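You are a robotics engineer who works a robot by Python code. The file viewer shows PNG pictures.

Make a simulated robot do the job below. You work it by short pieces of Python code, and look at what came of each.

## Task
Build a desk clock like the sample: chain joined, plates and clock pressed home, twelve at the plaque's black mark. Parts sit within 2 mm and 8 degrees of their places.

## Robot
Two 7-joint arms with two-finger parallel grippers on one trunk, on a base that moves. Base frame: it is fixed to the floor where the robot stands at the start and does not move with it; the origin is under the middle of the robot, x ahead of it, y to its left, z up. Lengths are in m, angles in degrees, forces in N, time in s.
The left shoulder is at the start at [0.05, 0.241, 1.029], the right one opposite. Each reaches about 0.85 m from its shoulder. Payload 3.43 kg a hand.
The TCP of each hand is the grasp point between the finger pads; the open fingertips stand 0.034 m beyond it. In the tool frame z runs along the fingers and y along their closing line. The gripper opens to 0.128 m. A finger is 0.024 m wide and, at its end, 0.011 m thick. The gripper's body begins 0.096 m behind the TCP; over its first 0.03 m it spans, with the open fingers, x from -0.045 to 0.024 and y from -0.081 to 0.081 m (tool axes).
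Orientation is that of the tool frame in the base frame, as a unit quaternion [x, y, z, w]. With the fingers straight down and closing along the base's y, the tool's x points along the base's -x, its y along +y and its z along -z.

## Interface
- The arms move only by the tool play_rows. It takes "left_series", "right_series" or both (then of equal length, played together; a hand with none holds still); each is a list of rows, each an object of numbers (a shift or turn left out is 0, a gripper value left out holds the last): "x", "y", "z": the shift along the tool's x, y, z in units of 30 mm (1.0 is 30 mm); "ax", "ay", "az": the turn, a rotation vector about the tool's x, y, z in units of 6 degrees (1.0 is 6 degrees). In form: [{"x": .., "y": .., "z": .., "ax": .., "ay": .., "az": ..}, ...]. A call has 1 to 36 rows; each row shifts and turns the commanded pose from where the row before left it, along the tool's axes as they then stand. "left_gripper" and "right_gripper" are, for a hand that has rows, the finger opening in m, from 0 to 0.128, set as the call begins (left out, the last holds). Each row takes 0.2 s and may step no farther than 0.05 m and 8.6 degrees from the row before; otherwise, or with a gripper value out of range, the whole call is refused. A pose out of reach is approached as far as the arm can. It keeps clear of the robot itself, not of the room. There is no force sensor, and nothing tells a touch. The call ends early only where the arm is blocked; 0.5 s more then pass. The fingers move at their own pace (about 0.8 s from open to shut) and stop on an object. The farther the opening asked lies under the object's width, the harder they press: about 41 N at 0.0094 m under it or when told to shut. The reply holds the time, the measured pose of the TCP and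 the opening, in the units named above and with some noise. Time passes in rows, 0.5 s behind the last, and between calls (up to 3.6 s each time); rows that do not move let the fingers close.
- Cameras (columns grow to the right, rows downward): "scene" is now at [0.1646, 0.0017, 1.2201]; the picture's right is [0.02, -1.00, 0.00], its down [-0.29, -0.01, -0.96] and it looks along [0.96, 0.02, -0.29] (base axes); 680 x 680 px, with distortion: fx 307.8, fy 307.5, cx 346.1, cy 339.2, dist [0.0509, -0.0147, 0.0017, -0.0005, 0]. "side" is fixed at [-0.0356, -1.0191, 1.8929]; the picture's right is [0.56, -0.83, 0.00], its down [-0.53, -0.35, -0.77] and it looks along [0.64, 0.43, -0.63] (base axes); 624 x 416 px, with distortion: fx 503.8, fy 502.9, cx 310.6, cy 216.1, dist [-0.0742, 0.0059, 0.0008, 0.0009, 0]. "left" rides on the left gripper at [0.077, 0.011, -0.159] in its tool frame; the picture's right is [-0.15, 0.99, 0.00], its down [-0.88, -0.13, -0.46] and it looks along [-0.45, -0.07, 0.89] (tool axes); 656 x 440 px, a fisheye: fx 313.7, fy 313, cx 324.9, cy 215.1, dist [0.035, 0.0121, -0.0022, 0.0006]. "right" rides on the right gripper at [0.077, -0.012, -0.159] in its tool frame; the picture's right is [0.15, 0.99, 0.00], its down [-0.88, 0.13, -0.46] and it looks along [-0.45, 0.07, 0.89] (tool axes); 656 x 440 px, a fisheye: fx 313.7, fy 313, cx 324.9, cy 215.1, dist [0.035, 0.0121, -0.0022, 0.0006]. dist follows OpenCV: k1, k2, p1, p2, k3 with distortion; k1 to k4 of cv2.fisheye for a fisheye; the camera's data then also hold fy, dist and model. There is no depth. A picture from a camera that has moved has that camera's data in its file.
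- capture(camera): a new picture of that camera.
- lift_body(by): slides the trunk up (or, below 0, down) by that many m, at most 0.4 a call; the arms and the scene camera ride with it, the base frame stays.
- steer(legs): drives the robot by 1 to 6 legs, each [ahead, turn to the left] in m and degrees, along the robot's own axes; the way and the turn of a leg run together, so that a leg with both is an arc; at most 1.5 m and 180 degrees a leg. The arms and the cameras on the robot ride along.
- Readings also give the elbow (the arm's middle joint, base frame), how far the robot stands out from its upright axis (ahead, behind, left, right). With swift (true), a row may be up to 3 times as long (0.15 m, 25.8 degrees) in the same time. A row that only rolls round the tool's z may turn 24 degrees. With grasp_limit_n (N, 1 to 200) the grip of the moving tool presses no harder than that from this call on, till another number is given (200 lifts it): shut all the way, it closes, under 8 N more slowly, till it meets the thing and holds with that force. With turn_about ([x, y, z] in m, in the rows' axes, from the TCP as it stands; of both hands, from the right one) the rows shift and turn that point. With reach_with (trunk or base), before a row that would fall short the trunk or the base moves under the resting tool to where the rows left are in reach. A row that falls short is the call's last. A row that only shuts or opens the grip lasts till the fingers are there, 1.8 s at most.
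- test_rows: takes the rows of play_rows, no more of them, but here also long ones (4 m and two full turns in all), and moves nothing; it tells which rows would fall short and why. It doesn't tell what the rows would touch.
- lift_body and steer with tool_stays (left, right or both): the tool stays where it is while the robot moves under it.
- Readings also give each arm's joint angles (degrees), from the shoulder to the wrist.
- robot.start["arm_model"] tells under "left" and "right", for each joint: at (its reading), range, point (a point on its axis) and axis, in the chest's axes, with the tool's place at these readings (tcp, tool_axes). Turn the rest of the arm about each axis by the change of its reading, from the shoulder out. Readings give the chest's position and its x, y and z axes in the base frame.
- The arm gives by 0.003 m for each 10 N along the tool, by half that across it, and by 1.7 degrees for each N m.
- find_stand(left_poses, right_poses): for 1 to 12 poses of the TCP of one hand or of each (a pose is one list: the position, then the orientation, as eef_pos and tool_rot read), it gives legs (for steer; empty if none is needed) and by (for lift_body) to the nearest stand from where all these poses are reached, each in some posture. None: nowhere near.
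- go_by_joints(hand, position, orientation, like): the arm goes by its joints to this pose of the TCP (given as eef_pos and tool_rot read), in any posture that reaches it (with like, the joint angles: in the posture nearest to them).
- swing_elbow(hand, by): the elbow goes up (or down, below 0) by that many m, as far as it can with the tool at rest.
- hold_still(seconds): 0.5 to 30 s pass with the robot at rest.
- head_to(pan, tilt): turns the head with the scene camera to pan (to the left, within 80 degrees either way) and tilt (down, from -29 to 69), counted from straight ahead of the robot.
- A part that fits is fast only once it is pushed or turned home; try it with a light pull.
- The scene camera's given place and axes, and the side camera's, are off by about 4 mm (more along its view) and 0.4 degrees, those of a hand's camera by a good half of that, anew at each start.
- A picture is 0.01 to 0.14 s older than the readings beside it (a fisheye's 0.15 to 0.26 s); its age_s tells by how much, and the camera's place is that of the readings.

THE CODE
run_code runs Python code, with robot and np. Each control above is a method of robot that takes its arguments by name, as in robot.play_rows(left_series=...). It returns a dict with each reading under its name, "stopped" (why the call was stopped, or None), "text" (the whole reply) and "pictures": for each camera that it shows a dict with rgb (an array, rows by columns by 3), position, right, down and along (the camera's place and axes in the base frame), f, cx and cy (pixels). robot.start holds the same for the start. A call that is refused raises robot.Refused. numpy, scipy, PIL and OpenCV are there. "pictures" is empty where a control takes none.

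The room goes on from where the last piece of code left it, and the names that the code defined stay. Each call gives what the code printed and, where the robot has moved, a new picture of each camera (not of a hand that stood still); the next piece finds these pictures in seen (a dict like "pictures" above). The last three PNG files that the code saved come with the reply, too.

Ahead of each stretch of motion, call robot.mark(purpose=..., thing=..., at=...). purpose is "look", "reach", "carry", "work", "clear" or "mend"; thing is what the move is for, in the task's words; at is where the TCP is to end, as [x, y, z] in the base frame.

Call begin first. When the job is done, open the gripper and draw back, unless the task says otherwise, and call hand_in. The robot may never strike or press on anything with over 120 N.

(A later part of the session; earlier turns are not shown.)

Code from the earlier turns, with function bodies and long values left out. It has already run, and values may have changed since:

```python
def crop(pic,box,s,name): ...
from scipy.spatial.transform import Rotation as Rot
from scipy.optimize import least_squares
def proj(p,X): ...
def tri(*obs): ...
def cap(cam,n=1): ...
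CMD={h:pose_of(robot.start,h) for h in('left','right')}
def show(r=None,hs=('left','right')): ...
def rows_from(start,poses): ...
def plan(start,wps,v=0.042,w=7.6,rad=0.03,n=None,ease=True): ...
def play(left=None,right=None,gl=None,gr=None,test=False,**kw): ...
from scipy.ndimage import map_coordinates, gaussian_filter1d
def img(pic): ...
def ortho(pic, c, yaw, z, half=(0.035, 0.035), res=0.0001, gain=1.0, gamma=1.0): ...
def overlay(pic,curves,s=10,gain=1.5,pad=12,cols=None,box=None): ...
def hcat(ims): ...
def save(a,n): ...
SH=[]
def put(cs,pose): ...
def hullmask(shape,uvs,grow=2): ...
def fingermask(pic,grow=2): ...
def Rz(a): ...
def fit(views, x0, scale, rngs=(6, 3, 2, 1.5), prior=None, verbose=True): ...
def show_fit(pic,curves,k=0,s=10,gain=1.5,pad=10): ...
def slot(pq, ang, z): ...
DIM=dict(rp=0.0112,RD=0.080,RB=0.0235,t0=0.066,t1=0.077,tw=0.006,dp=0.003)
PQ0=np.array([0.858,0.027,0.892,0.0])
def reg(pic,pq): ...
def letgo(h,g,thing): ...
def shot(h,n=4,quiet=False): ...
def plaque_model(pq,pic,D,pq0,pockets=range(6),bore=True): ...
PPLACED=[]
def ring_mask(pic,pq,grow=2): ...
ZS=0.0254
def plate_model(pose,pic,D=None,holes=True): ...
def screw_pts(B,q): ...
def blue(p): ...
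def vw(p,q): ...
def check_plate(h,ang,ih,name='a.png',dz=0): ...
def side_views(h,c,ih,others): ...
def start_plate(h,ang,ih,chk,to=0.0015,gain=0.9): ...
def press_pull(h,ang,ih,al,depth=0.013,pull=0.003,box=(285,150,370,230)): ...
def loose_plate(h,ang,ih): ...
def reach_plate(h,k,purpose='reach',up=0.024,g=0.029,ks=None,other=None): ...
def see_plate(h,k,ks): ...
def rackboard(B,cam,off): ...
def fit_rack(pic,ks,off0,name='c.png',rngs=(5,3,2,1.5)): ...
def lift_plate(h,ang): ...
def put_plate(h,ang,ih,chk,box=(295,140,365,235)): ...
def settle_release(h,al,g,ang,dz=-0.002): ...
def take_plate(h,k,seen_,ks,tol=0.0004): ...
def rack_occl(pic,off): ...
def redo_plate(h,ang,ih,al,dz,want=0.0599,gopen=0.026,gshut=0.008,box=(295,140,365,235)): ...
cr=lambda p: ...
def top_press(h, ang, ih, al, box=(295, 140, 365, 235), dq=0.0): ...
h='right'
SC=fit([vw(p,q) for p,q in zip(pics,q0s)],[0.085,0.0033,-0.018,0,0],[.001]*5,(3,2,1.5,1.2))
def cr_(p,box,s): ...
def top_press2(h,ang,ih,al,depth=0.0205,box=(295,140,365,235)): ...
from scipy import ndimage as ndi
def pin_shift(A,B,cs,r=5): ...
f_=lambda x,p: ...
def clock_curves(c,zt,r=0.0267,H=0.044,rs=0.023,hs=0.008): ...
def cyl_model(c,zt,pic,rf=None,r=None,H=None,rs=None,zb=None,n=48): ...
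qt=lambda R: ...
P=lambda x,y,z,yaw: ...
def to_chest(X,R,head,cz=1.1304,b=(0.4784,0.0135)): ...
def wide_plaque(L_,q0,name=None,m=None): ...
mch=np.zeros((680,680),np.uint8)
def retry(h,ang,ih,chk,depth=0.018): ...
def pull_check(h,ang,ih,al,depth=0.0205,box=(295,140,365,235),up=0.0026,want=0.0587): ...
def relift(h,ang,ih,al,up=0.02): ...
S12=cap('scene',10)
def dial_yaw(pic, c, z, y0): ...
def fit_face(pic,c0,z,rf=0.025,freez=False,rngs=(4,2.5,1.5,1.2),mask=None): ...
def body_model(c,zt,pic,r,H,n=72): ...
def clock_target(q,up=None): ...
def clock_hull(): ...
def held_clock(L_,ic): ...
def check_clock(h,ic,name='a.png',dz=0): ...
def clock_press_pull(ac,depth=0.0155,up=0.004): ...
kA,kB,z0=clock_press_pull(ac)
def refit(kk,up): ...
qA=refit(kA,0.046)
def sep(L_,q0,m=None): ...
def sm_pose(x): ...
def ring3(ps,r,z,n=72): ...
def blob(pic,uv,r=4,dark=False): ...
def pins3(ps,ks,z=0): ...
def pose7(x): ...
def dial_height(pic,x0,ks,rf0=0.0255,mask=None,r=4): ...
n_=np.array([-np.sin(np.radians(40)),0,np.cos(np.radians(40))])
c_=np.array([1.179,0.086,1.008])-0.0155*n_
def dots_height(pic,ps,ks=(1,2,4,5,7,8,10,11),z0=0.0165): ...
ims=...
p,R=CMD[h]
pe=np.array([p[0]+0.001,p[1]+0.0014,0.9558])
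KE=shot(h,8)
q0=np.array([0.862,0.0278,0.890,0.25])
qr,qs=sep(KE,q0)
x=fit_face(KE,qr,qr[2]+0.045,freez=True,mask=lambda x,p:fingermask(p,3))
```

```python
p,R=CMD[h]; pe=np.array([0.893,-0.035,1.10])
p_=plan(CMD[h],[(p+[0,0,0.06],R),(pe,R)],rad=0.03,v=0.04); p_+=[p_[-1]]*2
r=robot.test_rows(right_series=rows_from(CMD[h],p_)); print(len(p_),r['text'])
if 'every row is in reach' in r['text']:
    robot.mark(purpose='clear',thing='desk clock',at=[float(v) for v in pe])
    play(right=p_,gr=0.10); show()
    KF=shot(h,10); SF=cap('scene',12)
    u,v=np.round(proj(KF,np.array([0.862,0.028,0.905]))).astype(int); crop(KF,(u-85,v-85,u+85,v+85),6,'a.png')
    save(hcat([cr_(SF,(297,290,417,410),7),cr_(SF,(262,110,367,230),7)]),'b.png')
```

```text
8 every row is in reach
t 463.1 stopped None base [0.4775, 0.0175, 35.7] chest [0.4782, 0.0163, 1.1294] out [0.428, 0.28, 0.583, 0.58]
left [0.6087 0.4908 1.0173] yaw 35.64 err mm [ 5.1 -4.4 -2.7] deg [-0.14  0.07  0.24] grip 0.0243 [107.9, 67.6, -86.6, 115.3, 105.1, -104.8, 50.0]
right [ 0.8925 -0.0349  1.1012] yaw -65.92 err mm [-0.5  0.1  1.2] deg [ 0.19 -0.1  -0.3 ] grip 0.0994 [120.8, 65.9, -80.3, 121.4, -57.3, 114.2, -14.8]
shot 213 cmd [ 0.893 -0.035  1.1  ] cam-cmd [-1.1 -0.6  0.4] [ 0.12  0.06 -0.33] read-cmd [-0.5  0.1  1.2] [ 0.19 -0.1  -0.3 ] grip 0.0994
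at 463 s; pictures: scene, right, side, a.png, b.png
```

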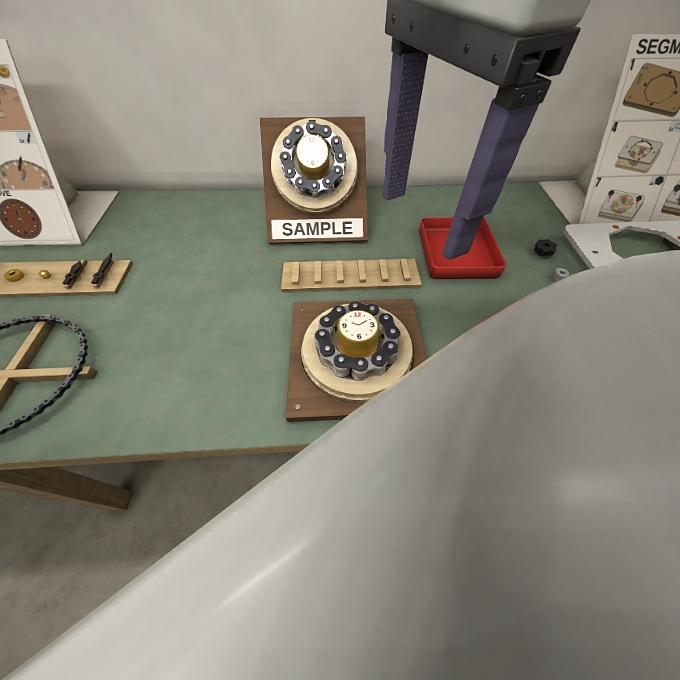

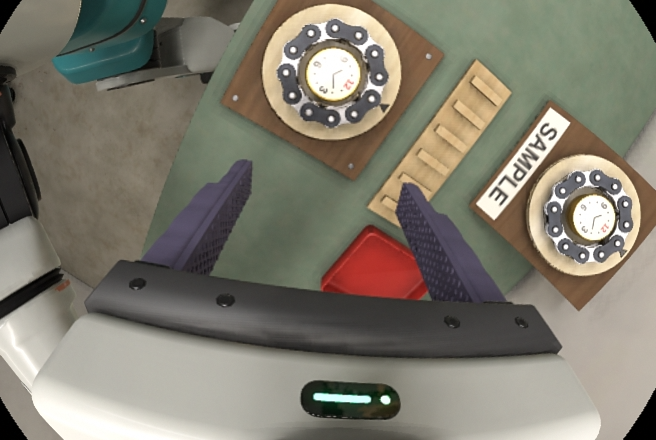

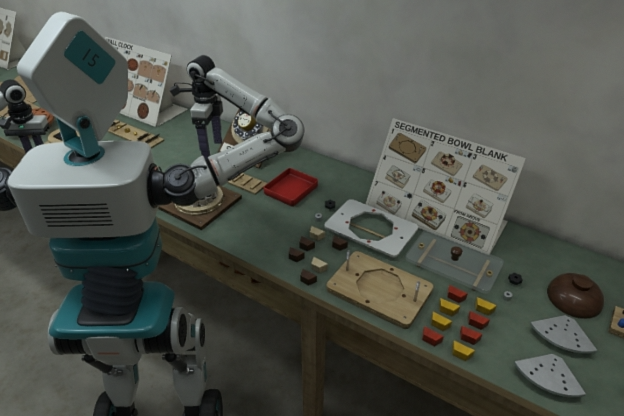

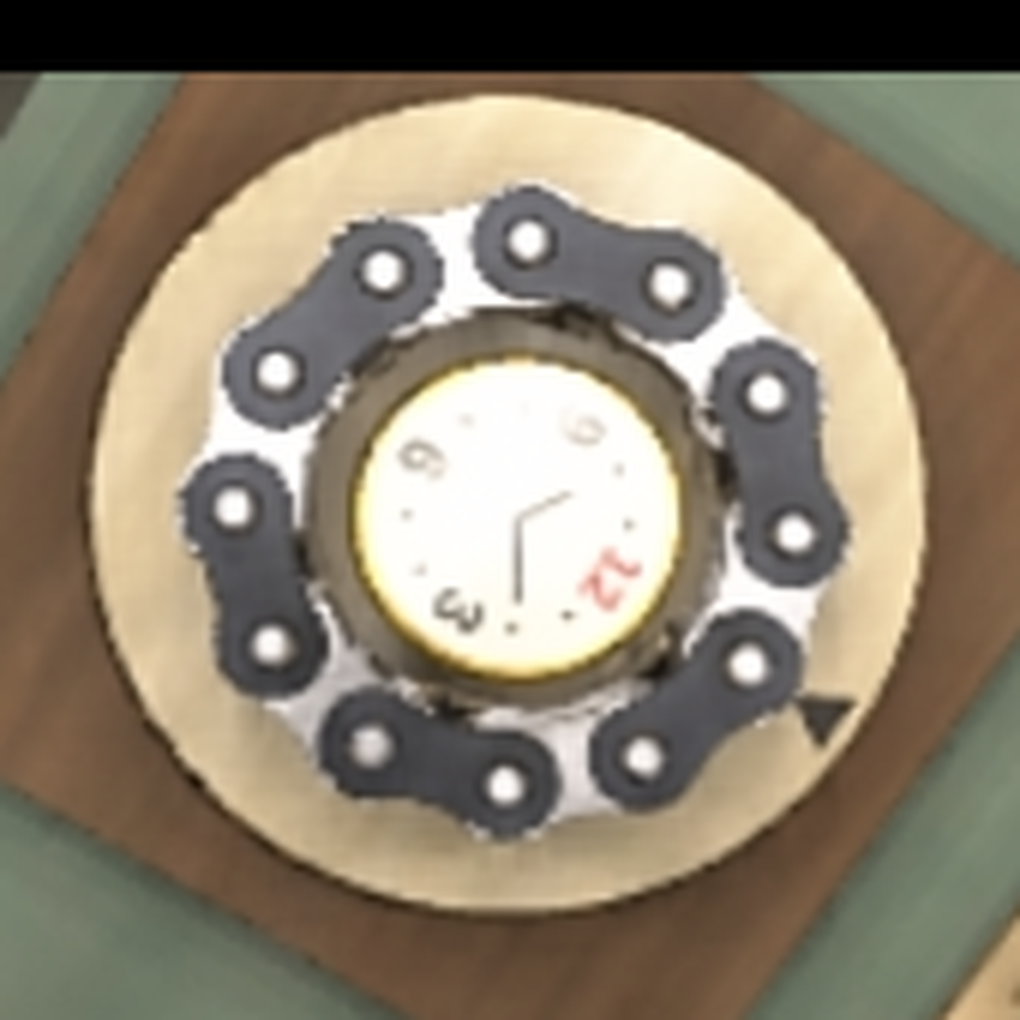

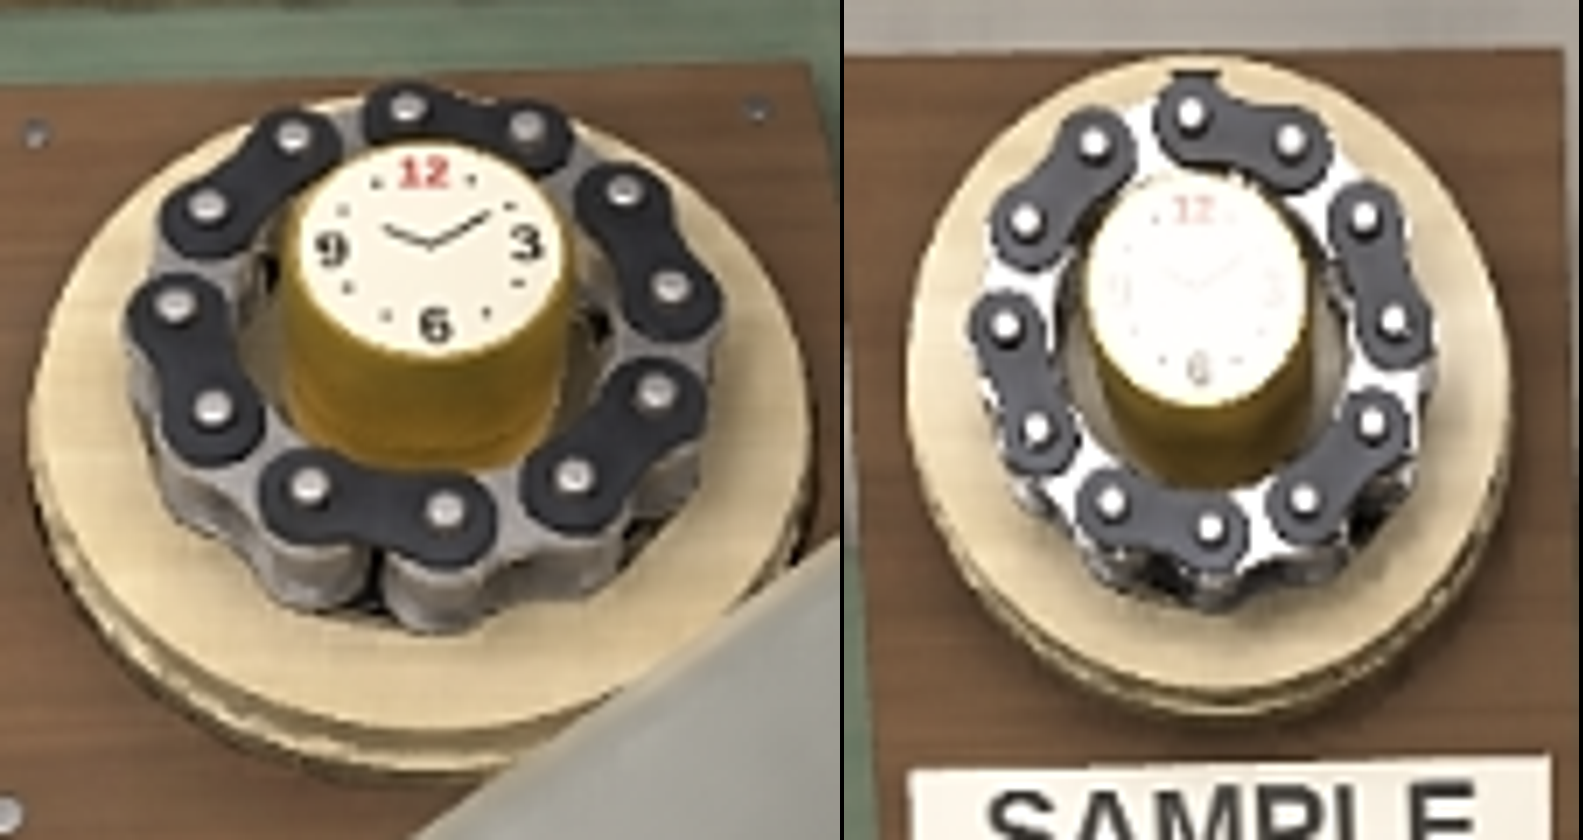

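```python
def reg_view(pic,q0,extra=None):
    hull=hullmask(pic['rgb'].shape[:2],[proj(pic,np.vstack(put(clock_hull(),clock_target(q0,0.045))))],2)
    m=hull|ring_mask(pic,q0)|(extra if extra is not None else fingermask(pic,4))
    qs=fit([(blue(pic),lambda x,p:(*screw_pts(SC,x),-np.ones(64)),lambda x,p:(extra if extra is not None else fingermask(pic,4))),(pic,lambda x,p:plaque_model(x,p,DIM,q0,[],False),lambda x,p:m)],q0,[.001,.001,.001,1],(2.5,2,1.5,1.2),prior=[1,1,1,0.25])
    return qs,hull
qF,hF=reg_view(KF,np.array([0.862,0.0285,0.890,0.25])); qS,hS=reg_view(SF,np.array([0.8593,0.0272,0.8904,0.2]),mch)
A_,B_=reg(KF,qF),reg(SF,qS); ps=(PQ0[:3]+[0,0,0.029],Rz(PQ0[3]))
for k in range(12):
    P0=pins3(ps,[k])[0]; a=blob(A_,proj(A_,P0),3); b=blob(B_,proj(B_,P0),3); X,res=tri((A_,a),(B_,b))
    print('pin',k,np.round((X-P0)*1000,1))
for a_ in PPLACED:
    def pz(x,q): 
        s=slot(q,a_,q[2]+ZS); return s[0]+s[1]@np.array(x[:3]),s[1]@Rz(x[3])
    vs=[(p,(lambda x,p,q=q:plate_model(pz(x,q),p,holes=False)),(lambda x,p,m=m:m)) for p,q,m in ((KF,qF,hF),(SF,qS,hS))]
    x=fit(vs,[0,0,0,0],[.001]*3+[1],(2,1.5,1.2),verbose=False); print('plate',a_,np.round(x[:3]*1000,1),round(x[3],1))
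xF=fit_face(SF,qS,qS[2]+0.045,rngs=(2,1.5,1.2)); print('clock',np.round((xF[:2]-qS[:2])*1000,1),'twelve',dial_yaw(KE,x if False else fit_face(KE,qr,qr[2]+0.045,mask=lambda x,p:fingermask(p,3)),qr[2]+0.045,0)[0])
o=ortho(KF,qF,0,qF[2],half=(0.085,0.03),res=0.0002).astype(float).mean(2); w=(o[30:110]<95); jj=np.nonzero(w)[1]; print('mark bearing',np.degrees(np.arctan2((150-jj.mean())*0.0002,0.072)))
save(hcat([ortho(KF,qF,0,qF[2],half=(0.085,0.085),res=0.0002),ortho(KF,qF,0,qF[2]+0.045,half=(0.085,0.085),res=0.0002)]),'a.png')
```

```text
fit [0.8619 0.0279 0.8915 0.2205] n 179 medres 0.14 sd [0.     0.     0.0001 0.042 ]
fit [0.8593 0.0275 0.891  0.3163] n 95 medres 0.11 sd [0.0001 0.0001 0.0002 0.0459]
pin 0 [ 0.8  0.5 -2.7]
pin 1 [ 0.9  0.3 -3.4]
pin 2 [ 0.5  0.1 -1.5]
pin 3 [ 0.6  0.2 -1.4]
pin 4 [ 0.7 -0.1 -2.6]
pin 5 [ 0.7  0.1 -2.6]
pin 6 [ 0.8 -0.1 -1.9]
pin 7 [ 0.4 -0.1 -2.7]
pin 8 [ 0.3  0.2 -3. ]
pin 9 [ 0.6  0.6 -2.5]
pin 10 [ 0.8  0.1 -4. ]
pin 11 [ 0.5  0.5 -1. ]
plate -75 [ 1.  -0.1 -0.4] -0.2
plate 45 [-0.7 -0.6 -0.4] 0.2
plate 165 [-0.1  0.8 -0.1] 0.2
plate -135 [ 0.8  0.3 -0.6] -0.1
plate 105 [-1.3  0.4 -0.8] 0.9
plate -15 [ 0.5 -1.1 -0.4] 0.8
fit [0.8591 0.0272 0.0253] n 72 medres 0.11 sd [0.0001 0.0001 0.    ]
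fit [0.8621 0.0298 0.025 ] n 67 medres 0.10 sd [0. 0. 0.]
clock [-0.2 -0.2] twelve -0.04726573504925469
mark bearing -0.5433407152387677
at 463 s; pictures: a.png
```

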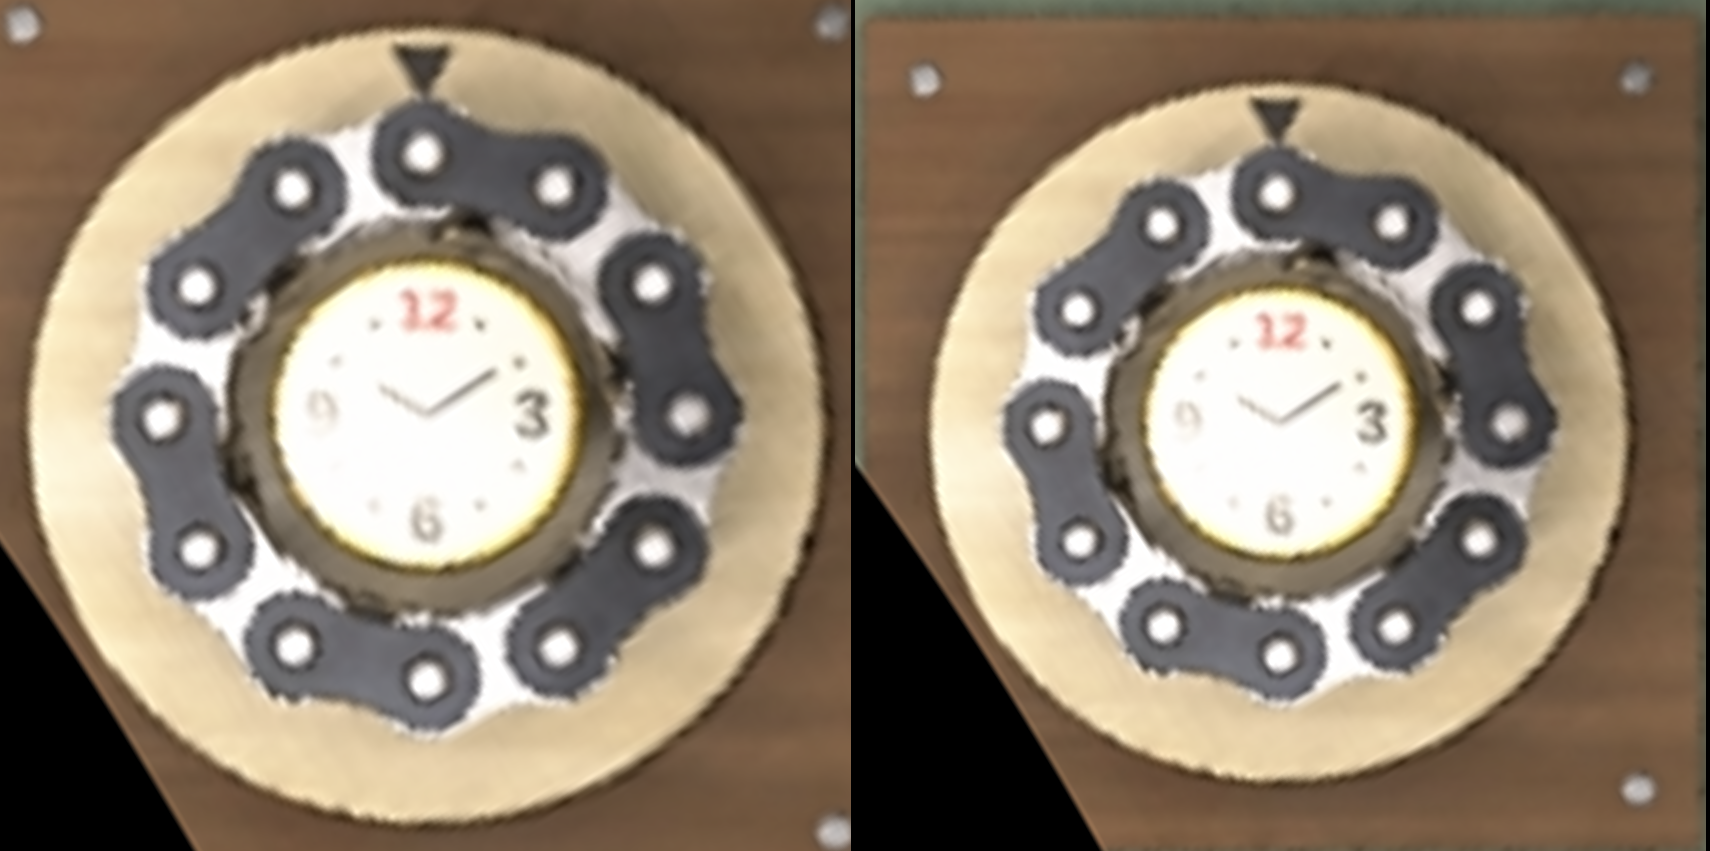

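Request:
hand_in()

```text
Handed in.
```

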